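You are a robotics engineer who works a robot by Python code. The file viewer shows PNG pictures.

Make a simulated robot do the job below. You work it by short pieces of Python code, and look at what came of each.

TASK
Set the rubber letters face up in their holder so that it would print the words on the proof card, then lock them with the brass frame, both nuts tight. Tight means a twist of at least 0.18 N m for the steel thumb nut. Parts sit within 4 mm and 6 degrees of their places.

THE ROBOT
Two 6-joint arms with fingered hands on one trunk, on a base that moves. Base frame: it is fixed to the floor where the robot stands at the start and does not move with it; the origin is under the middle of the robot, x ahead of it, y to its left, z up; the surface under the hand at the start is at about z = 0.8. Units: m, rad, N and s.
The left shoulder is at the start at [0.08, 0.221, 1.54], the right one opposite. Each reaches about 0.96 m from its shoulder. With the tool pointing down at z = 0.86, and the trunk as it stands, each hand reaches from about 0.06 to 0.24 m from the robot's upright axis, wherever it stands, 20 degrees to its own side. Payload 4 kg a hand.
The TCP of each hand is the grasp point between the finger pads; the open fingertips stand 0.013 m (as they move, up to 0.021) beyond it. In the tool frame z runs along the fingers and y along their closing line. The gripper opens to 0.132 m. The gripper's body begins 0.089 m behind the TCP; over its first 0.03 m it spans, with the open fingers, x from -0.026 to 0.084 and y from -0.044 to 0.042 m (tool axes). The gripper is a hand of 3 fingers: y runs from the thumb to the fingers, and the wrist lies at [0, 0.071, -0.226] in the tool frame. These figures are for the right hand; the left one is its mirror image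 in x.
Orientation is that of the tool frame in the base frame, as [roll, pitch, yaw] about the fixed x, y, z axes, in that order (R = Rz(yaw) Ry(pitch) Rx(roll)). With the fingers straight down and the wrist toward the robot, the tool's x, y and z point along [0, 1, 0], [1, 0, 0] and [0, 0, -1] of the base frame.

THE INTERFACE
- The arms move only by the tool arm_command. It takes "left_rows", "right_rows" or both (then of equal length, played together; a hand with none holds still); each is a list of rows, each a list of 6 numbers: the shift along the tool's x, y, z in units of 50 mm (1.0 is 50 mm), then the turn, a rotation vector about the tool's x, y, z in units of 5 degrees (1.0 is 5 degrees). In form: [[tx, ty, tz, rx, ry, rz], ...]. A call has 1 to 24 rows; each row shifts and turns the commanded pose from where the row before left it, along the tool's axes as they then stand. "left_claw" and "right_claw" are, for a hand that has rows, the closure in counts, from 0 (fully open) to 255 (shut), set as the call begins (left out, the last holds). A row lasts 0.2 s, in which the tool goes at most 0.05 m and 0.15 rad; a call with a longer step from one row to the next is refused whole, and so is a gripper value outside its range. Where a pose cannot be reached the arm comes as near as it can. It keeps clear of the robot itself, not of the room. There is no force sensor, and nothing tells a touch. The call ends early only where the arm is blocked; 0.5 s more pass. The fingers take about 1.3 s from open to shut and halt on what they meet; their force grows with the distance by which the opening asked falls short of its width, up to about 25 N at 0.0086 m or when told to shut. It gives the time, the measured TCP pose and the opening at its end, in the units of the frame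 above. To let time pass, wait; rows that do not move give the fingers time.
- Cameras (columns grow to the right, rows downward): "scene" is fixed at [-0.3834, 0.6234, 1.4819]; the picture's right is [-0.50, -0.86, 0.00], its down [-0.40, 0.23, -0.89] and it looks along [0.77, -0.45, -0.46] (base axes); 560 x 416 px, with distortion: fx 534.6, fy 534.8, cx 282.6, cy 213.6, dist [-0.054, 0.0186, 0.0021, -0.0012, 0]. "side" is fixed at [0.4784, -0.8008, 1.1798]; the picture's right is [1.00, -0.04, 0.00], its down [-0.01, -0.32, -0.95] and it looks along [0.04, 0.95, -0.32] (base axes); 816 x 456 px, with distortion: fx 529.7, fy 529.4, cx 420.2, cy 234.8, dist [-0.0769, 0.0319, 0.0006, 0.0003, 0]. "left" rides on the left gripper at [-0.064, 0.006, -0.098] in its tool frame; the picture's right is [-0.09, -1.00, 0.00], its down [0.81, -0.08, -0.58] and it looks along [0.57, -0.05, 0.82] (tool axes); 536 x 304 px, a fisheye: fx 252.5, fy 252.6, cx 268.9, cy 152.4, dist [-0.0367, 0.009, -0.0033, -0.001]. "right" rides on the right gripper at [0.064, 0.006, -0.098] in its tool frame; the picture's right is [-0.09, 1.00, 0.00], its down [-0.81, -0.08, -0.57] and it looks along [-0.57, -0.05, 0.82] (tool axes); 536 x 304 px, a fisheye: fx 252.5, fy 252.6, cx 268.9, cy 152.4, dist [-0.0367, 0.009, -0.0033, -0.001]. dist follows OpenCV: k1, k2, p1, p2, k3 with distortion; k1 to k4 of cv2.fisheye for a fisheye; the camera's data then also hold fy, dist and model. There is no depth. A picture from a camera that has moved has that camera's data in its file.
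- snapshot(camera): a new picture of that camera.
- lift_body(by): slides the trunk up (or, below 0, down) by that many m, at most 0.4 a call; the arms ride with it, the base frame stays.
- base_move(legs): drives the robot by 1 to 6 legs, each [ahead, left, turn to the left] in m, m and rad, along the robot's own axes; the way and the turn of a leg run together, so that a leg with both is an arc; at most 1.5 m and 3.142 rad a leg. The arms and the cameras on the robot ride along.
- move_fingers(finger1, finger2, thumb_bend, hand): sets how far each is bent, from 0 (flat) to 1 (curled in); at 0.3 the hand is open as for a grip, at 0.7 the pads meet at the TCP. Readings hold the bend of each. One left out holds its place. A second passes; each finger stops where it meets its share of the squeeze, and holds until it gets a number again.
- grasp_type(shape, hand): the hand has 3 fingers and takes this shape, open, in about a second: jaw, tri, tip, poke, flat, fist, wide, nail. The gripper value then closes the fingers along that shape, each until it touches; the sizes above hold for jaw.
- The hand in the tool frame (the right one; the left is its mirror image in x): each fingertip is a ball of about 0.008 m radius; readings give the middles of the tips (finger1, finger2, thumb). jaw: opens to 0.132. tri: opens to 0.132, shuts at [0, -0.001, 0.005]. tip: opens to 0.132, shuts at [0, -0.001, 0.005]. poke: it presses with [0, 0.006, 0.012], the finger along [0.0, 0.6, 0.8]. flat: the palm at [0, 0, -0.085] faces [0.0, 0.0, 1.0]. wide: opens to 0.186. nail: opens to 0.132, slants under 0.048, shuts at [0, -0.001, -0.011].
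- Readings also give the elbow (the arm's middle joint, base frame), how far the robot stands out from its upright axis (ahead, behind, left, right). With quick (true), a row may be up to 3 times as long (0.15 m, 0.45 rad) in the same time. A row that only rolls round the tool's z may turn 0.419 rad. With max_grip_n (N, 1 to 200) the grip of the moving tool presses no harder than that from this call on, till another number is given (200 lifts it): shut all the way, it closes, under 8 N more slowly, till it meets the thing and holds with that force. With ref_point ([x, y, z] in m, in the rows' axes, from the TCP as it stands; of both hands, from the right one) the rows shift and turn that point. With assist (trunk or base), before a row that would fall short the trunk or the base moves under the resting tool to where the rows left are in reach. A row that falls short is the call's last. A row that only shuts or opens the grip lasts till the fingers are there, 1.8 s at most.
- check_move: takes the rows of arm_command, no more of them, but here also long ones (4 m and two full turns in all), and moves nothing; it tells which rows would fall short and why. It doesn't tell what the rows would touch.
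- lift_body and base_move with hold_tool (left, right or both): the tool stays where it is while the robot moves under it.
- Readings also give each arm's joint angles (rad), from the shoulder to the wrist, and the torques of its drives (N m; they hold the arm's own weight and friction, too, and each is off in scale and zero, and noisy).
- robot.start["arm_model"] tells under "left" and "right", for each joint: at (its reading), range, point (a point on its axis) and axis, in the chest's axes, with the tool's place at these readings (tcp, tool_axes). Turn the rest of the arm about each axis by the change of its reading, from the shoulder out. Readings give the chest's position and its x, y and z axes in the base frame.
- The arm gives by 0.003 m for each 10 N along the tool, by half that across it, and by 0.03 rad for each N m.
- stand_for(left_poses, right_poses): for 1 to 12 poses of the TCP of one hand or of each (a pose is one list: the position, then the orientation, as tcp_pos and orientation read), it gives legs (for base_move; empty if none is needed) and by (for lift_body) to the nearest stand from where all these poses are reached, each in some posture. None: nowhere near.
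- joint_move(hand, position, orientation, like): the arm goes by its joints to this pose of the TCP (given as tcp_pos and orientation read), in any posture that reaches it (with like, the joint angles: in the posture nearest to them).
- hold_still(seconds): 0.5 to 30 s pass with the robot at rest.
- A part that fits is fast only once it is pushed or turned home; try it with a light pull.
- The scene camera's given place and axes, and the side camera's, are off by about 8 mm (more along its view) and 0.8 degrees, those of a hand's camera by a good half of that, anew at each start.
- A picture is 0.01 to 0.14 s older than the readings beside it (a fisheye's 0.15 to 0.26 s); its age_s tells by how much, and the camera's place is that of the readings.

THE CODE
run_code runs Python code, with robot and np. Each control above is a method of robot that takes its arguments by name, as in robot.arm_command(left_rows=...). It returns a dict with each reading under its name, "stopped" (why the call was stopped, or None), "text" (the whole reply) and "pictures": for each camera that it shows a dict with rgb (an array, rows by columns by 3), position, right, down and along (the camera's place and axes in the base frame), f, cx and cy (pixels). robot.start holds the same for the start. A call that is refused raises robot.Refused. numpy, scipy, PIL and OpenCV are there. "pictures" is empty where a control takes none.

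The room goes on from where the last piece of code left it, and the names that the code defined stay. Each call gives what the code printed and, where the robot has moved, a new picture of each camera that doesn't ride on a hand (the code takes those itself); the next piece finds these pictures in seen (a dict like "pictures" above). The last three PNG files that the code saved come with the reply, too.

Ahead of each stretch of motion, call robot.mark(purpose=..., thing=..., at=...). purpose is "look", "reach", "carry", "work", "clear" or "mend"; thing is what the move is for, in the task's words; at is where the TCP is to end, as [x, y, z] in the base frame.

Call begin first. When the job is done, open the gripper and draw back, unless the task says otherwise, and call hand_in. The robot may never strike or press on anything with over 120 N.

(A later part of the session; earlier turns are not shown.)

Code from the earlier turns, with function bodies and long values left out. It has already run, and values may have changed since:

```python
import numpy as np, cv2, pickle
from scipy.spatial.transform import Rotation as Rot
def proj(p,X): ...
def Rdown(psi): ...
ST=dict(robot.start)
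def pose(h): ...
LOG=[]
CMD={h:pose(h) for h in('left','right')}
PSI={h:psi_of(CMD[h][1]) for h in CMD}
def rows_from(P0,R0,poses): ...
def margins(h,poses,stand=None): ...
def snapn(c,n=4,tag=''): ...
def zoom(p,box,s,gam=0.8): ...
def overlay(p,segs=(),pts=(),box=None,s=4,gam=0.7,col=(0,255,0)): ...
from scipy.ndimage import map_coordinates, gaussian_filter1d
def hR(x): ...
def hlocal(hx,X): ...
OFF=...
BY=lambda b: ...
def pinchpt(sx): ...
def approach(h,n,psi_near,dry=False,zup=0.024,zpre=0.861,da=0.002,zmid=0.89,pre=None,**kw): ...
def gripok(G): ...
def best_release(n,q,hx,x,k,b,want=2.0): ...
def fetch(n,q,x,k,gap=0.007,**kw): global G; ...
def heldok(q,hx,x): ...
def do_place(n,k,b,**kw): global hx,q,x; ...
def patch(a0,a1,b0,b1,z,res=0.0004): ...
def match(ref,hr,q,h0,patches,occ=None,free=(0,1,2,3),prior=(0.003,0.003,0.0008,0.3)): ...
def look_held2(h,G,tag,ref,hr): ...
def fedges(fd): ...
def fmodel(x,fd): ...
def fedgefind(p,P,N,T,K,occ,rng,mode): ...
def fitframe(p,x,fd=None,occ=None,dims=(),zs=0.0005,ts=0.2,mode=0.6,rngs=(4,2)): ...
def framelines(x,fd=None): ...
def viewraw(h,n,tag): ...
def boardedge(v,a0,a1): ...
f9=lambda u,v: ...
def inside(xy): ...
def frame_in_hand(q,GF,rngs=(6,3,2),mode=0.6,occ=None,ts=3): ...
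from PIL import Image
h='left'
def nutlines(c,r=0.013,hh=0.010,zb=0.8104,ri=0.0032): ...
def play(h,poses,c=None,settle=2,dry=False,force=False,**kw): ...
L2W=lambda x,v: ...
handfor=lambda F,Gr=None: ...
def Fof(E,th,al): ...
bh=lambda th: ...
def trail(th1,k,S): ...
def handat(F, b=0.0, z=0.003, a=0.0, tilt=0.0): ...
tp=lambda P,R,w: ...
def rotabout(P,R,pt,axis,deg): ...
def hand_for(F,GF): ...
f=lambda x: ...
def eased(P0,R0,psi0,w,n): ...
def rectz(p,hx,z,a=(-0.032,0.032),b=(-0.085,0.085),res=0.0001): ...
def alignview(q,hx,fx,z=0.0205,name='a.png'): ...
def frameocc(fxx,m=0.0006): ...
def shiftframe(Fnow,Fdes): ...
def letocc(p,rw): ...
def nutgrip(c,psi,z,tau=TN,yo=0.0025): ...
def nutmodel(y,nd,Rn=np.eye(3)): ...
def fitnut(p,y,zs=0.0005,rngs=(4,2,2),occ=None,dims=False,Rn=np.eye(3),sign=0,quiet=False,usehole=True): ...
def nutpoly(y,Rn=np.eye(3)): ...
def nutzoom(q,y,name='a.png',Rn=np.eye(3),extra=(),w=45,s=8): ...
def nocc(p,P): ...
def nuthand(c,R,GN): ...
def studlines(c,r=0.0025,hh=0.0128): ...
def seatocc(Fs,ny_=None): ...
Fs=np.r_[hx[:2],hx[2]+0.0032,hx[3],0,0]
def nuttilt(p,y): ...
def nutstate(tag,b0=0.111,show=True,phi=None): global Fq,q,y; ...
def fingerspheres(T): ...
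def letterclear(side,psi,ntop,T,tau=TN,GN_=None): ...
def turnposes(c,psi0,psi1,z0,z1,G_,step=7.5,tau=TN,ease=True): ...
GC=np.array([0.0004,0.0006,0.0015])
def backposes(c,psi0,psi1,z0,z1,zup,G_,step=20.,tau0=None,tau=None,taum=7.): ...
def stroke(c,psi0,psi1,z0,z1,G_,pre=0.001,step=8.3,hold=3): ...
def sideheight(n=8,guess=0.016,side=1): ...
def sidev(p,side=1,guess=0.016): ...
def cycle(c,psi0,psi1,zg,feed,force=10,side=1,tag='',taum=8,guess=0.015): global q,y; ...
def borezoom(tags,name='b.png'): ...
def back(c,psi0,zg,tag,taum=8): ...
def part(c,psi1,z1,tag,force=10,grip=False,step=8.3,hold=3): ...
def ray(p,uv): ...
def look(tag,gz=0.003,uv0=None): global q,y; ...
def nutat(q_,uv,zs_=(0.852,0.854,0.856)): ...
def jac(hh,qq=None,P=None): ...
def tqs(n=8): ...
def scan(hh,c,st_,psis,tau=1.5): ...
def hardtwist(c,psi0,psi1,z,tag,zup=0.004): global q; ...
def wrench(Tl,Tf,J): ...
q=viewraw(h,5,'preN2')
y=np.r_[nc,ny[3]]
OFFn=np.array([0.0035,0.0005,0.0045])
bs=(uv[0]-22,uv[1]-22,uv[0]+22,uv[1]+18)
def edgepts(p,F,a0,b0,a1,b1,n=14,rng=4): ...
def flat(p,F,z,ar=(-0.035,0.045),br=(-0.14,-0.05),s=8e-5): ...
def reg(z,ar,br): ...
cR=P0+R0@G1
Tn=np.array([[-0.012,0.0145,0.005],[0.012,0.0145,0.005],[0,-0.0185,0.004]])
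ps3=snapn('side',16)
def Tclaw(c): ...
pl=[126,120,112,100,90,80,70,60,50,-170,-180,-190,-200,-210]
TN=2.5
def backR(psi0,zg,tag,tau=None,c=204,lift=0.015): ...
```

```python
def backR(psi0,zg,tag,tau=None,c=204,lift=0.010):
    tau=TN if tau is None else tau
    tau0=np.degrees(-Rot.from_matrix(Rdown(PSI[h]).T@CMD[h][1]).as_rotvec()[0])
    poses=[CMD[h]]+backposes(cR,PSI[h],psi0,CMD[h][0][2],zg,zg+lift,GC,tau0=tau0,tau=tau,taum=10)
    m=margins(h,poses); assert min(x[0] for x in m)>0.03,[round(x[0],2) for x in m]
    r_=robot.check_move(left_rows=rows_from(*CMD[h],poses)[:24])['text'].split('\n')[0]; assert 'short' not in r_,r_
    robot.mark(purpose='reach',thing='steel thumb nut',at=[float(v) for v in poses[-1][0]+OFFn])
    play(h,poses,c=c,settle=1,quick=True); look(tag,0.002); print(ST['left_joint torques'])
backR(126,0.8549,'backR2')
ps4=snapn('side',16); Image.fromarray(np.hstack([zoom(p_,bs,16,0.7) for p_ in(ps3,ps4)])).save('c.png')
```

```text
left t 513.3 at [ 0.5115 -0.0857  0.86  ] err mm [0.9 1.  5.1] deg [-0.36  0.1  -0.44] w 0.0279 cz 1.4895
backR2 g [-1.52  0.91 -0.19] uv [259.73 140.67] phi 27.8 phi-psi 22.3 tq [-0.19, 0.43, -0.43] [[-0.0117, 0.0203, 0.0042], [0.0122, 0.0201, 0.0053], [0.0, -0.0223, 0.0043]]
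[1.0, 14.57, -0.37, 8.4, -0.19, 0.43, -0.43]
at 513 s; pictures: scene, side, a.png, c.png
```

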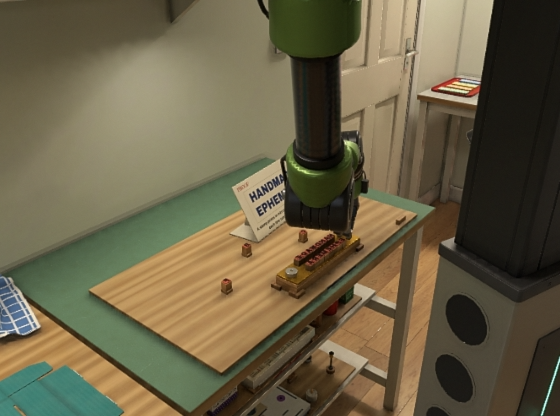

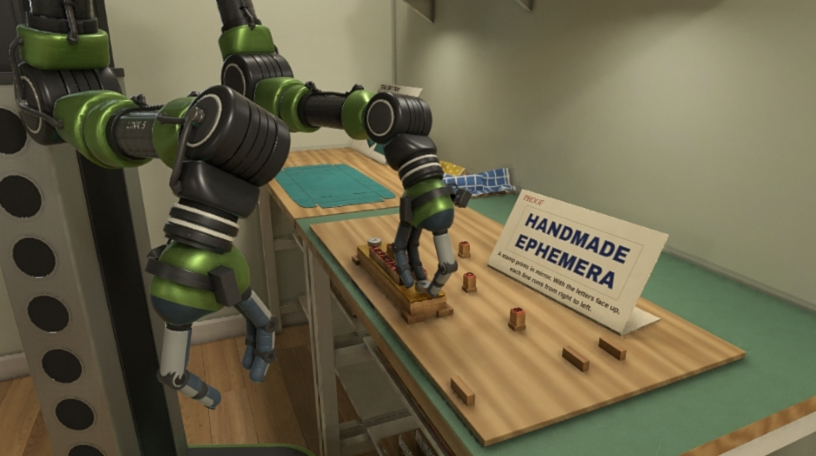

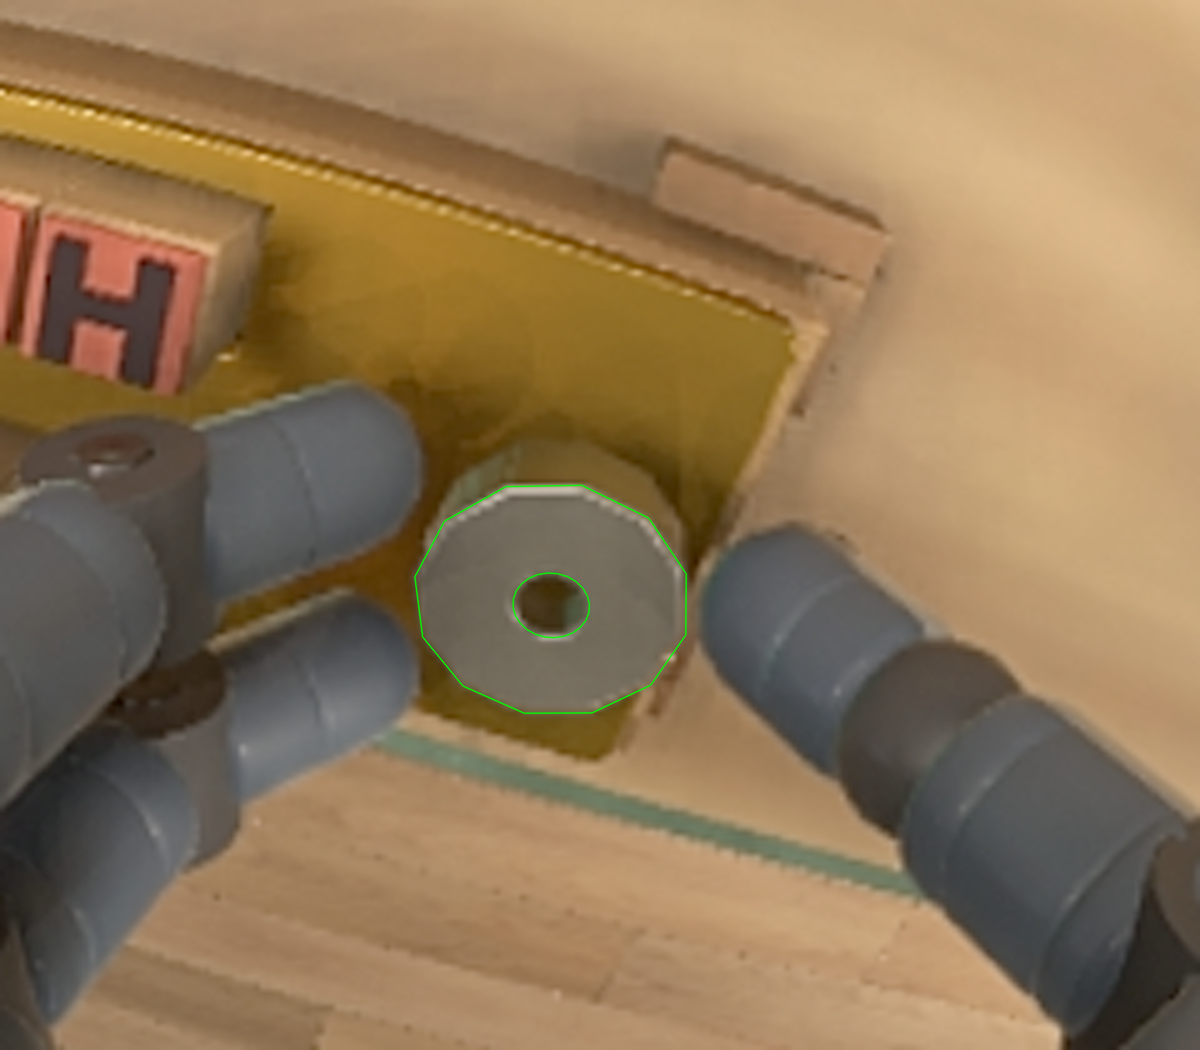

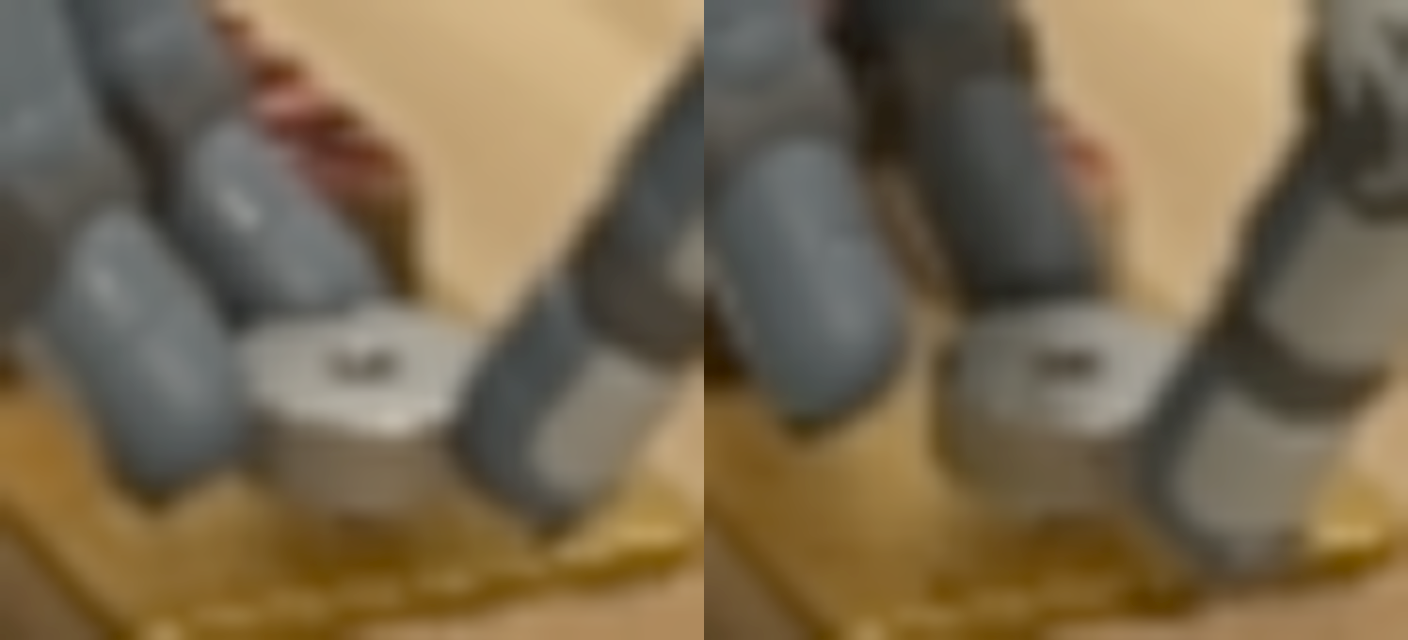

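```python
def strokeR(psi1,feed,tag,force=10):
    z=CMD[h][0][2]; poses=[CMD[h]]*3+turnposes(cR,PSI[h],psi1,z,z-feed,GC,step=8.2,tau=TN)
    robot.mark(purpose='work',thing='steel thumb nut',at=[float(v) for v in poses[-1][0]+OFFn])
    play(h,poses,c=255,settle=1,max_grip_n=force); d=look(tag,0.002); print(ST['left_joint torques']); return d
def centred(tol=5): 
    e=np.linalg.norm(proj(q,y[:3])-[260.5,140]); assert e<tol,e
strokeR(-202,0.0011,'turnR2'); centred()
backR(126,0.8538,'backR3'); centred()
strokeR(-202,0.0010,'turnR3')
ps5=snapn('side',16); Image.fromarray(np.hstack([zoom(p_,bs,16,0.7) for p_ in(ps3,ps5)])).save('c.png')
borezoom(['turnR2','turnR3','turnL3','turnL4'])
```

```text
left t 523.6 at [ 0.5113 -0.0847  0.8598] err mm [0.7 1.5 6. ] deg [ 0.06 -0.15 -0.41] w 0.0185 cz 1.4888
turnR2 g [-2.01  0.38 -0.88] uv [260.94 140.66] phi 9.7 phi-psi 2.1 tq [-0.34, 0.65, -0.43] [[-0.0125, 0.0132, 0.0038], [0.0126, 0.0134, 0.0054], [-0.0003, -0.0189, 0.0037]]
[1.34, 15.96, -0.32, 9.59, -0.34, 0.65, -0.43]
left t 529.0 at [ 0.512  -0.0857  0.8597] err mm [1.4 1.  5.9] deg [-0.14  0.39 -0.33] w 0.0258 cz 1.4888
backR3 g [-1.49  1.27  1.93] uv [259.08 138.2 ] phi 11.6 phi-psi 6.0 tq [-0.08, 0.42, -0.41] [[-0.0115, 0.0208, 0.0061], [0.0121, 0.0216, 0.0055], [0.0005, -0.0217, 0.0037]]
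[0.59, 14.88, -0.12, 8.32, -0.08, 0.42, -0.41]
left t 539.2 at [ 0.5121 -0.0842  0.8601] err mm [1.5 2.  7.3] deg [-0.02 -0.06 -0.41] w 0.0161 cz 1.4886
turnR3 g [-1.15  0.83  0.87] uv [259.92 140.12] phi 25.3 phi-psi 17.8 tq [-0.17, -0.2, -0.49] [[-0.0127, 0.0142, 0.0053], [0.0112, 0.0139, 0.0054], [0.0002, -0.0179, 0.0036]]
[0.45, 14.76, 0.83, 8.63, -0.17, -0.2, -0.49]
at 539 s; pictures: scene, side, a.png, c.png, b.png
```

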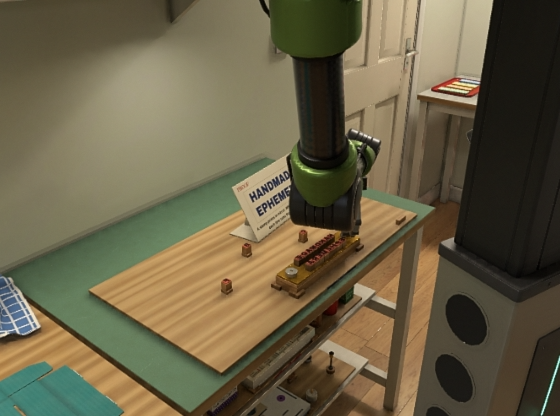

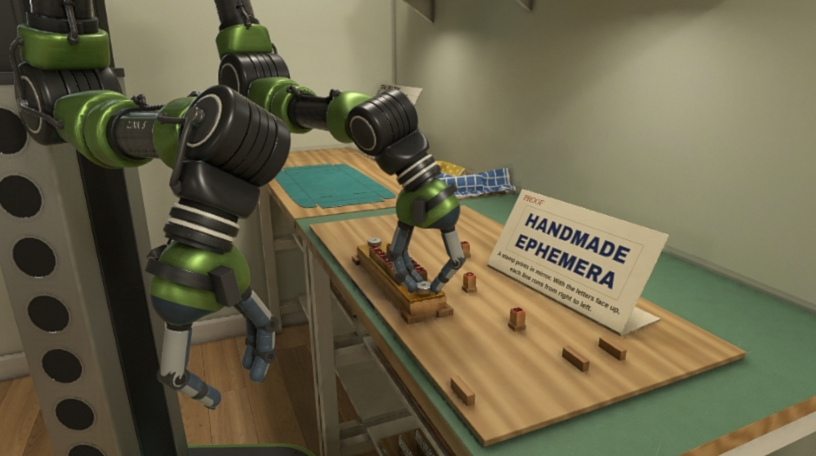

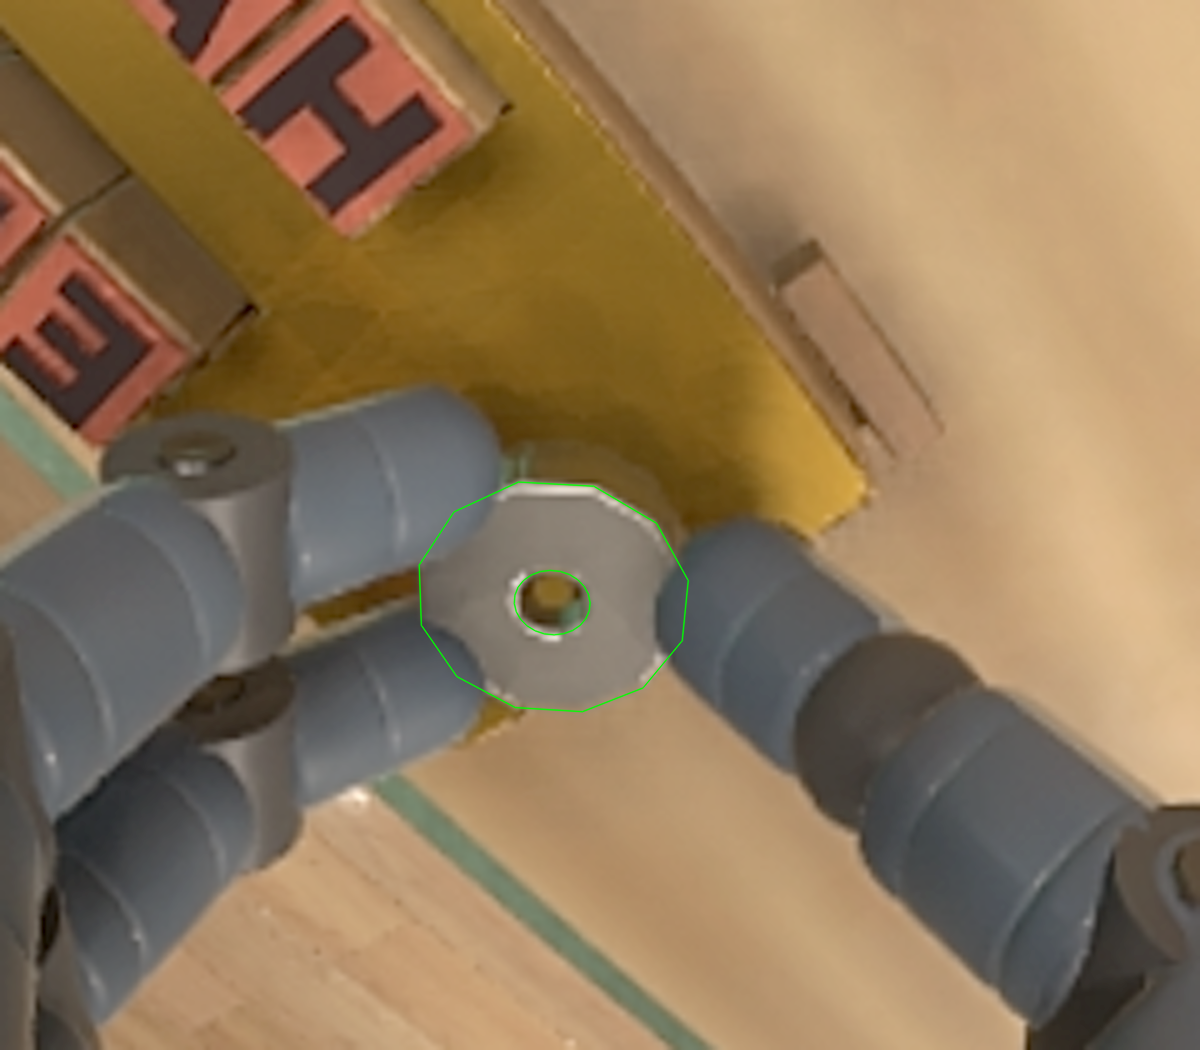

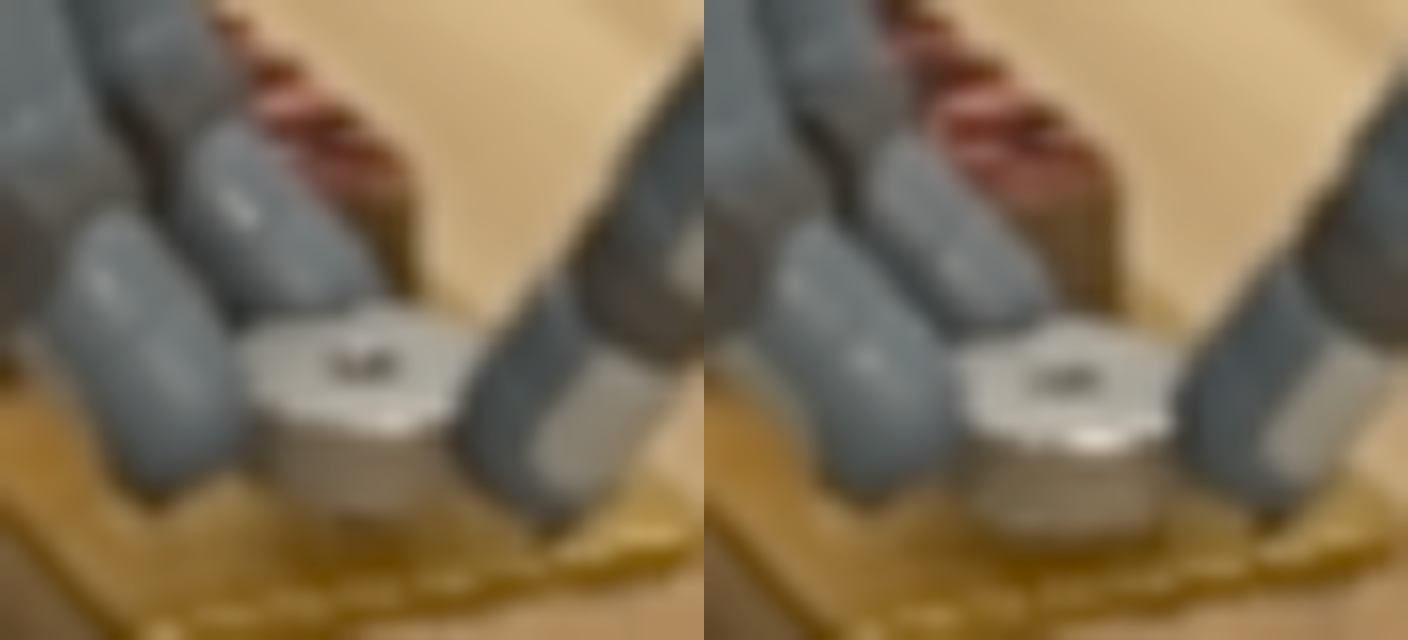

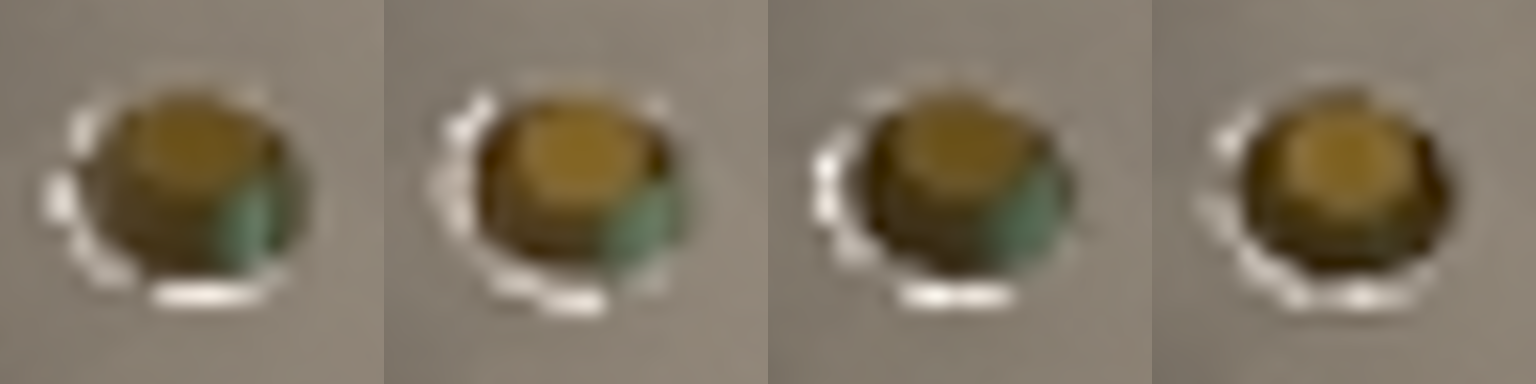

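```python
backR(126,0.8517,'backR4'); centred()
ps6=snapn('side',16); hz=pose(h)[0][2]-0.8412; print('height',hz)
assert hz>0.0165
strokeR(-202,0.0012,'turnR4')
ps7=snapn('side',16); Image.fromarray(np.hstack([zoom(p_,bs,12,0.7) for p_ in(ps6,ps5,ps7)])).save('c.png')
borezoom(['turnR3','turnR4','turnL4','turnL5'])
```

```text
left t 544.6 at [ 0.5115 -0.0838  0.8596] err mm [0.9 2.9 7.9] deg [-0.14  0.39 -0.27] w 0.0259 cz 1.4896
backR4 g [-1.69  0.34  1.25] uv [261.09 138.78] phi 22.6 phi-psi 16.9 tq [-0.17, 0.43, -0.44] [[-0.0118, 0.0209, 0.0058], [0.0119, 0.0207, 0.0053], [0.0003, -0.022, 0.0044]]
[0.87, 14.83, 0.17, 8.05, -0.17, 0.43, -0.44]
height 0.018400000000000083
left t 554.8 at [ 0.5111 -0.0842  0.8585] err mm [0.5 2.  8. ] deg [ 0.14  0.19 -0.07] w 0.0174 cz 1.489
turnR4 g [-1.32 -0.44  0.44] uv [262.68 140.52] phi 10.7 phi-psi 2.8 tq [-0.24, 0.5, -0.35] [[-0.0116, 0.0141, 0.0049], [0.0123, 0.0133, 0.0052], [-0.0001, -0.0189, 0.0042]]
[1.19, 16.52, -0.16, 9.27, -0.24, 0.5, -0.35]
at 555 s; pictures: scene, side, a.png, c.png, b.png
```

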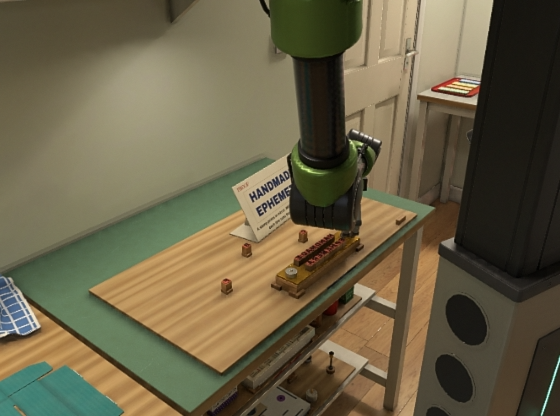

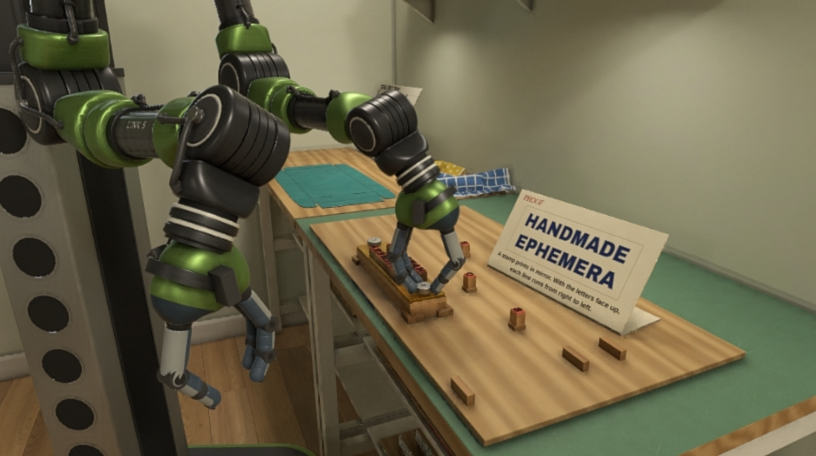

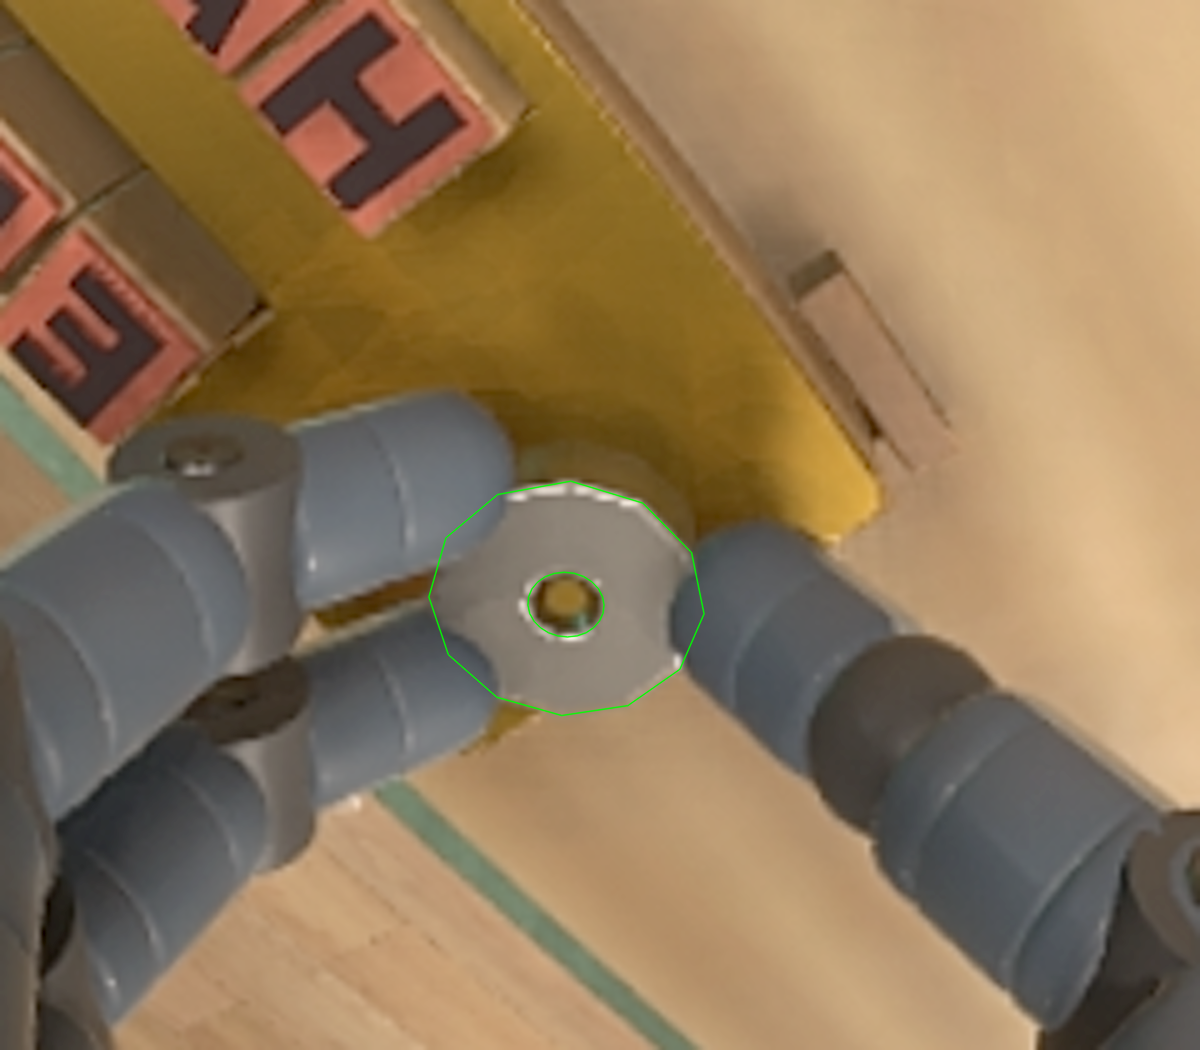

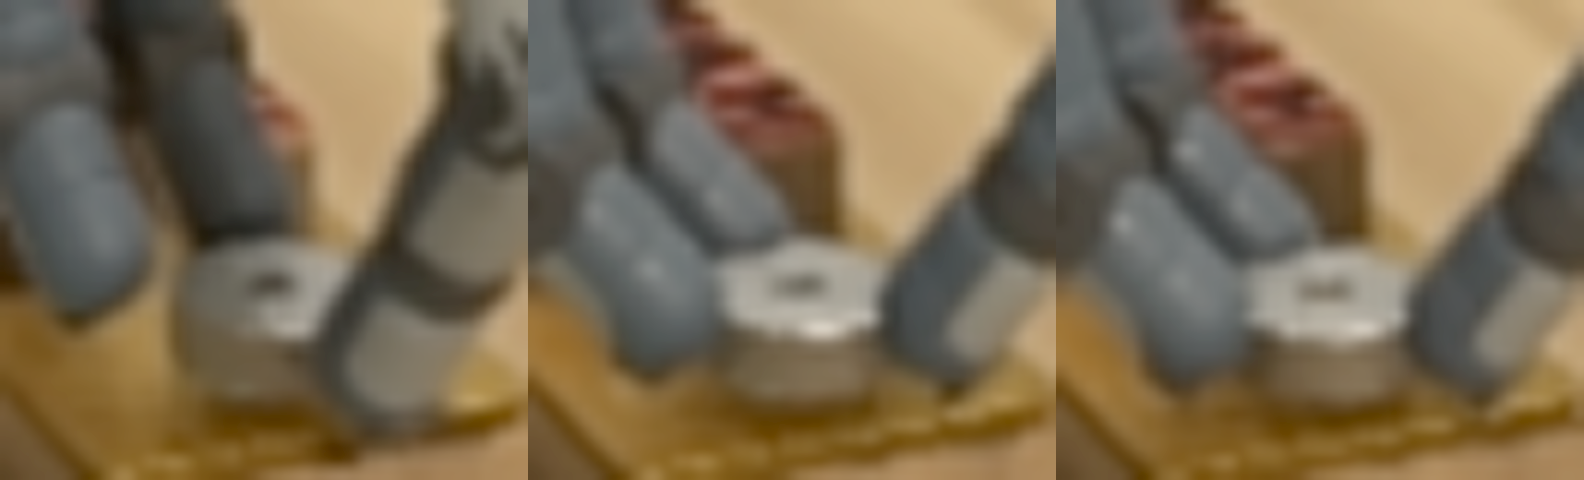

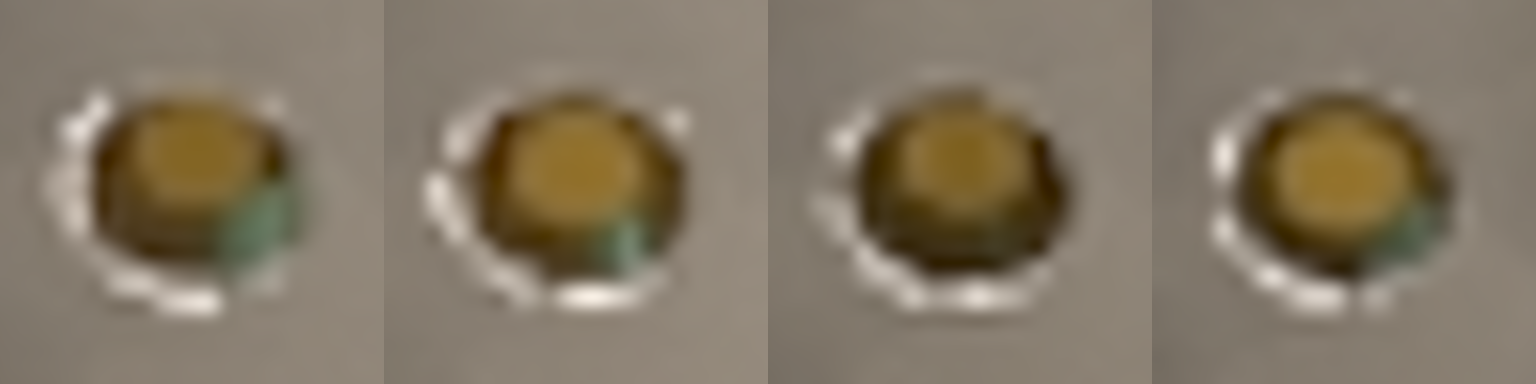

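```python
def studoff(t):
    p=[k for k in LOG if k['tag']==t][-1]; q_=p['view']
    yy=fitnut(q_,np.r_[q_['tcp']+q_['R']@np.r_[GC[:2],0.002],5],zs=0.003,rngs=(8,4,2,2),occ=nocc,quiet=True); u0,v0=proj(q_,yy[:3])
    vs=np.arange(-7,7,0.05); prof=np.mean([np.stack([map_coordinates(p['avg'][...,c],[v0+vs,np.full_like(vs,u0+du)],order=3) for c in range(3)],-1) for du in(-1.5,-0.75,0,0.75,1.5)],0)
    yl=prof[:,0]-prof[:,2]; g=np.gradient(yl); m=(vs>-3.5)&(vs<4.5)
    return round(float(vs[m][np.argmin(g[m])]),2)
for t in('turnL2','backL3','turnL3','backL4','turnL4','backL5','turnL5','backL6','preT1','preT4','preT5','turnR1','backR2','turnR2','backR3','turnR3','backR4','turnR4'): print(t,studoff(t),end='; ')
```

```text
turnL2 -0.75; backL3 -0.85; turnL3 0.15; backL4 0.35; turnL4 1.1; backL5 1.1; turnL5 2.3; backL6 2.2; preT1 2.45; preT4 2.45; preT5 2.65; turnR1 -1.4; backR2 -1.0; turnR2 0.05; backR3 4.5; turnR3 0.75; backR4 0.7; turnR4 1.75;
at 555 s; pictures: none, as the robot has not moved
```

```python
cR=cR+[0.0003,-0.0007,0]; TN=0.5
backR(54,0.8495,'backR5',c=200); centred(6)
ps8=snapn('side',16); Image.fromarray(zoom(ps8,bs,22,0.7)).save('c.png'); print('height',pose(h)[0][2]-0.8412)
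F_,_=fitframe(q,np.r_[0.4712,0.0185,0.8412,21.5,0,0],occ=seatocc(Fs,y),zs=0.002,ts=0.05,rngs=(6,4,3,2)); print((hlocal(F_,q['tcp'])*1000).round(1),(hlocal(F_,y[:3])*1000).round(1))
Image.fromarray(overlay(q,framelines(F_)+nutpoly(y),box=(150,20,390,230),s=5)).save('a.png')
```

```text
left t 559.9 at [ 0.51   -0.0863  0.8574] err mm [-0.1  1.5  7.9] deg [-0.06  0.12 -0.42] w 0.0279 cz 1.489
backR5 g [-1.08  1.29  0.6 ] uv [258.89 140.47] phi 10.4 phi-psi 16.8 tq [0.41, -0.08, -0.4] [[-0.012, 0.0226, 0.0049], [0.0119, 0.022, 0.005], [-0.0005, -0.0236, 0.004]]
[1.19, 17.41, 0.03, 8.55, 0.41, -0.08, -0.4]
height 0.016200000000000103
frame [ 0.4701  0.0191  0.8413 21.193  -0.0001 -0.    ] {} {np.str_('in'): 0, np.str_('wo'): 0, np.str_('out'): 2, np.str_('end'): 0, np.str_('oend'): 2} rms 0.02
[  -0.9 -112.7   16.1] [   0.8 -113.    15.5]
at 560 s; pictures: scene, side, c.png, a.png
```

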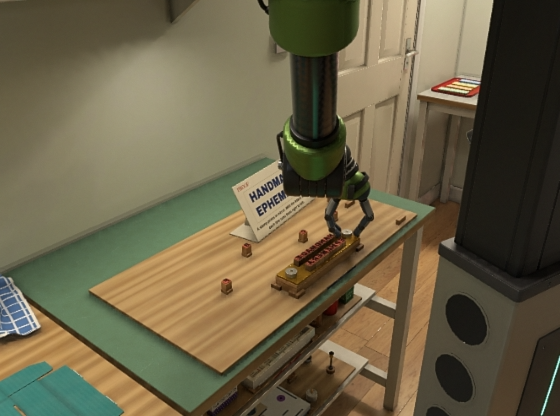

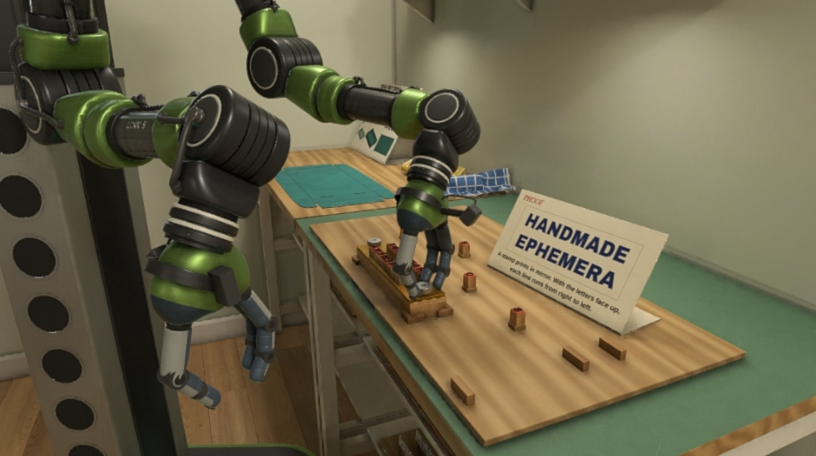

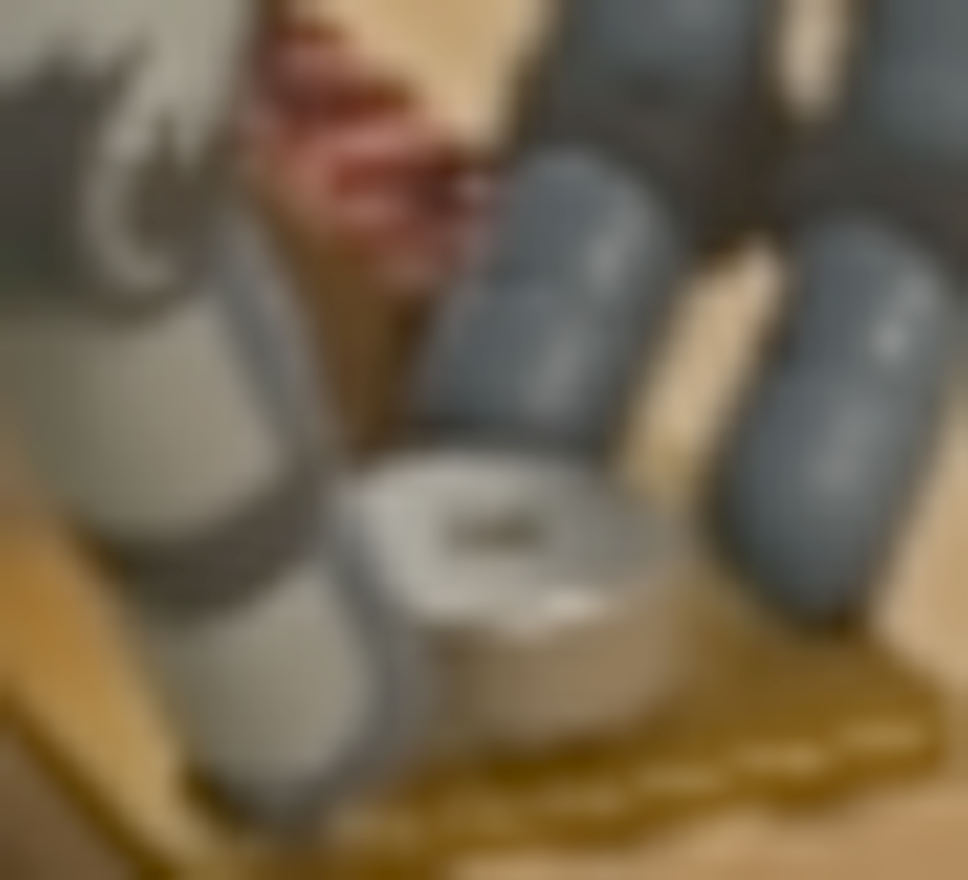

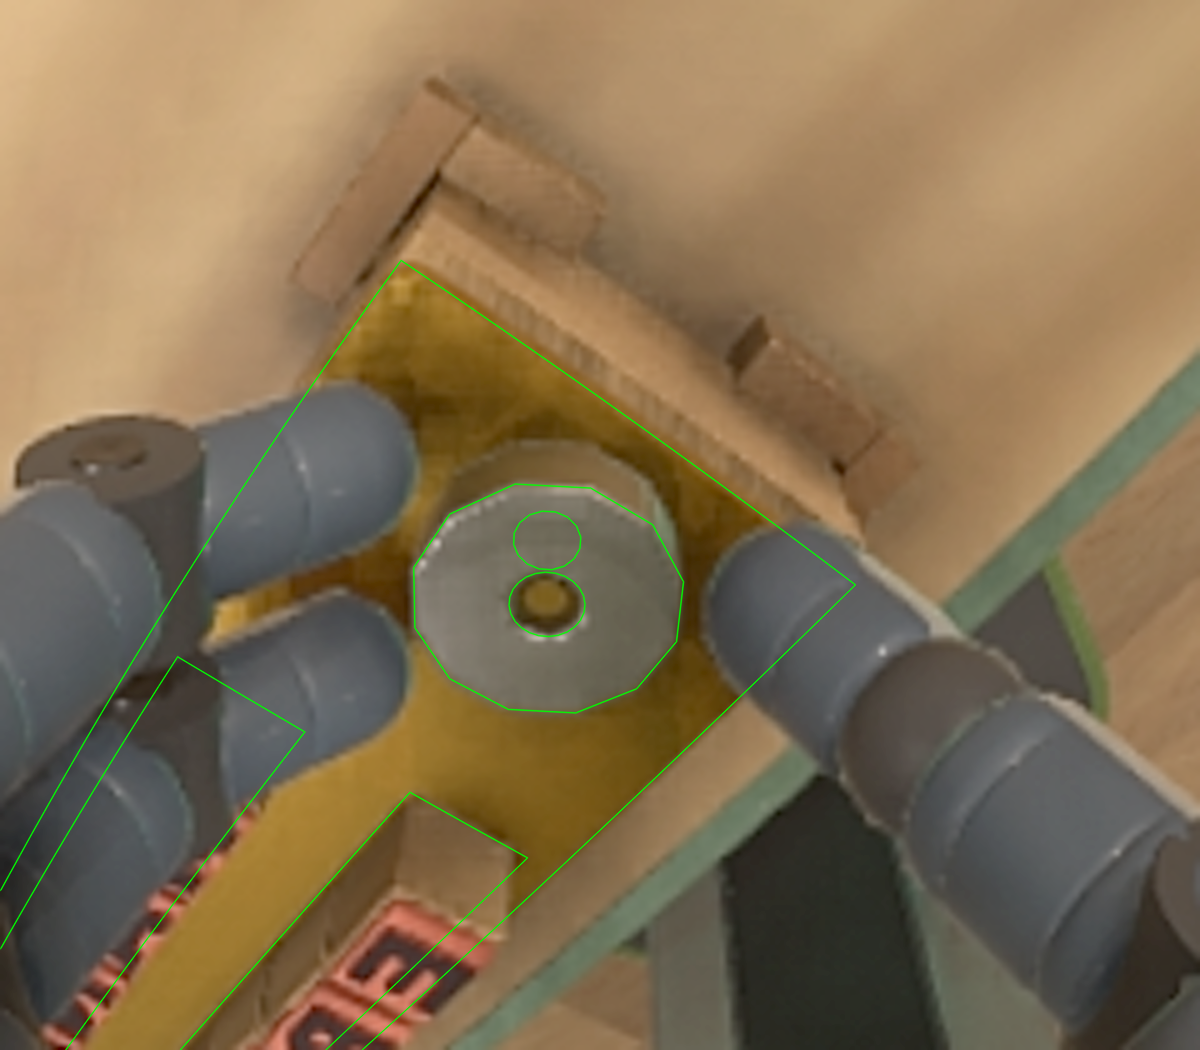

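```python
cR=cR+[0.0002,0.0003,0]
strokeR(-100,0.0005,'turnR5a'); print('stud',studoff('turnR5a'))
ps9=snapn('side',16); Image.fromarray(zoom(ps9,bs,22,0.7)).save('c.png')
```

```text
left rows 25 least margin -9.000 joint -1 row 15 jump 0.13 end [-0.87  0.6   0.    0.71 -0.52 -1.76 -0.86] step mm 0.3 deg 8.0
Traceback (most recent call last):
  File "code282", line 2, in <module>
    strokeR(-100,0.0005,'turnR5a'); print('stud',studoff('turnR5a'))
    ~~~~~~~^^^^^^^^^^^^^^^^^^^^^^^
  File "code278", line 4, in strokeR
    play(h,poses,c=255,settle=1,max_grip_n=force); d=look(tag,0.002); print(ST['left_joint torques']); return d
    ~~~~^^^^^^^^^^^^^^^^^^^^^^^^^^^^^^^^^^^^^^^^^
  File "code168", line 9, in play
    if (m[k][0]<0 or jump>2) and not force: raise Exception('out of reach')
                                            ^^^^^^^^^^^^^^^^^^^^^^^^^^^^^^^
Exception: out of reach
at 560 s; pictures: none, as the robot has not moved
```

```python
sh=np.array([0.0005,0.0017,0.008]); CMD[h]=(CMD[h][0]+sh,CMD[h][1]); cR=cR+sh; OFFn=np.zeros(3); OFF['left']=np.zeros(3)
for tau in(0.5,1.0,1.5):
    z=CMD[h][0][2]; poses=turnposes(cR,54,-182,z,z-0.0005,GC,step=11,tau=tau); m=margins(h,poses)
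    print(tau,min(x[0] for x in m),np.nanmin([x[2][3] for x in m]),robot.check_move(left_rows=rows_from(*CMD[h],poses))['text'].split('\n')[0])
    print(' '.join('%5.1f'%(letterclear(-1,ps_,0.016-0.0015,Tn,tau,GC)*1000) for ps_ in range(-14,-126,-7)))
```

```text
0.5 0.11626525764757178 0.44479588290378036 every row is in reach
 12.4   9.4   6.9   4.9   3.4   2.2   1.5   2.1   3.6   1.9   1.6   2.4   3.7   5.3   7.4  10.0
1.0 0.1047895198711164 0.4878680767863539 every row is in reach
 12.2   9.2   6.7   4.7   3.1   1.9   1.2   1.9   3.4   1.6   1.3   2.2   3.4   5.1   7.2   9.8
1.5 0.09500848971581788 0.5250102022345349 every row is in reach
 12.0   9.0   6.5   4.5   2.8   1.7   0.9   1.6   3.2   1.3   1.0   1.9   3.2   4.9   7.0   9.6
at 560 s; pictures: scene, side
```

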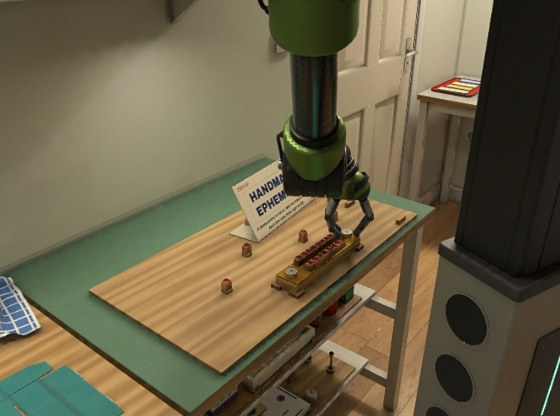

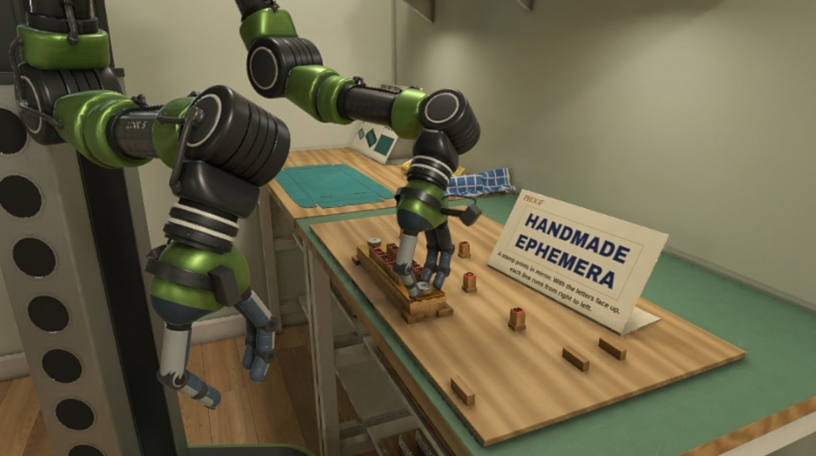

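```python
TN=1.0
def strokeR(psi1,feed,tag,force=10,hold=3,step=8.6):
    z=CMD[h][0][2]; poses=[CMD[h]]*hold+turnposes(cR,PSI[h],psi1,z,z-feed,GC,step=step,tau=TN)
    robot.mark(purpose='work',thing='steel thumb nut',at=[float(v) for v in poses[-1][0]+OFFn])
    play(h,poses,c=255,settle=0,max_grip_n=force); d=look(tag,0.002); print(ST['left_joint torques']); return d
strokeR(-100,0.0003,'turnR5a'); print('stud',studoff('turnR5a'))
ps9=snapn('side',16); Image.fromarray(zoom(ps9,bs,22,0.7)).save('c.png')
```

```text
left t 565.4 at [ 0.5111 -0.085   0.8572] err mm [ 0.5 -0.6 -0. ] deg [ 0.13  0.44 -0.37] w 0.0156 cz 1.4896
turnR5a g [0.28 1.69 2.49] uv [257.95 140.69] phi 7.0 phi-psi 17.3 tq [0.11, -0.68, -0.76] [[-0.0122, 0.0146, 0.0051], [0.0121, 0.0153, 0.0055], [0.0001, -0.0168, 0.0041]]
[-0.79, 19.96, 0.49, 7.31, 0.11, -0.68, -0.76]
stud 2.8
at 565 s; pictures: scene, side, a.png, c.png
```

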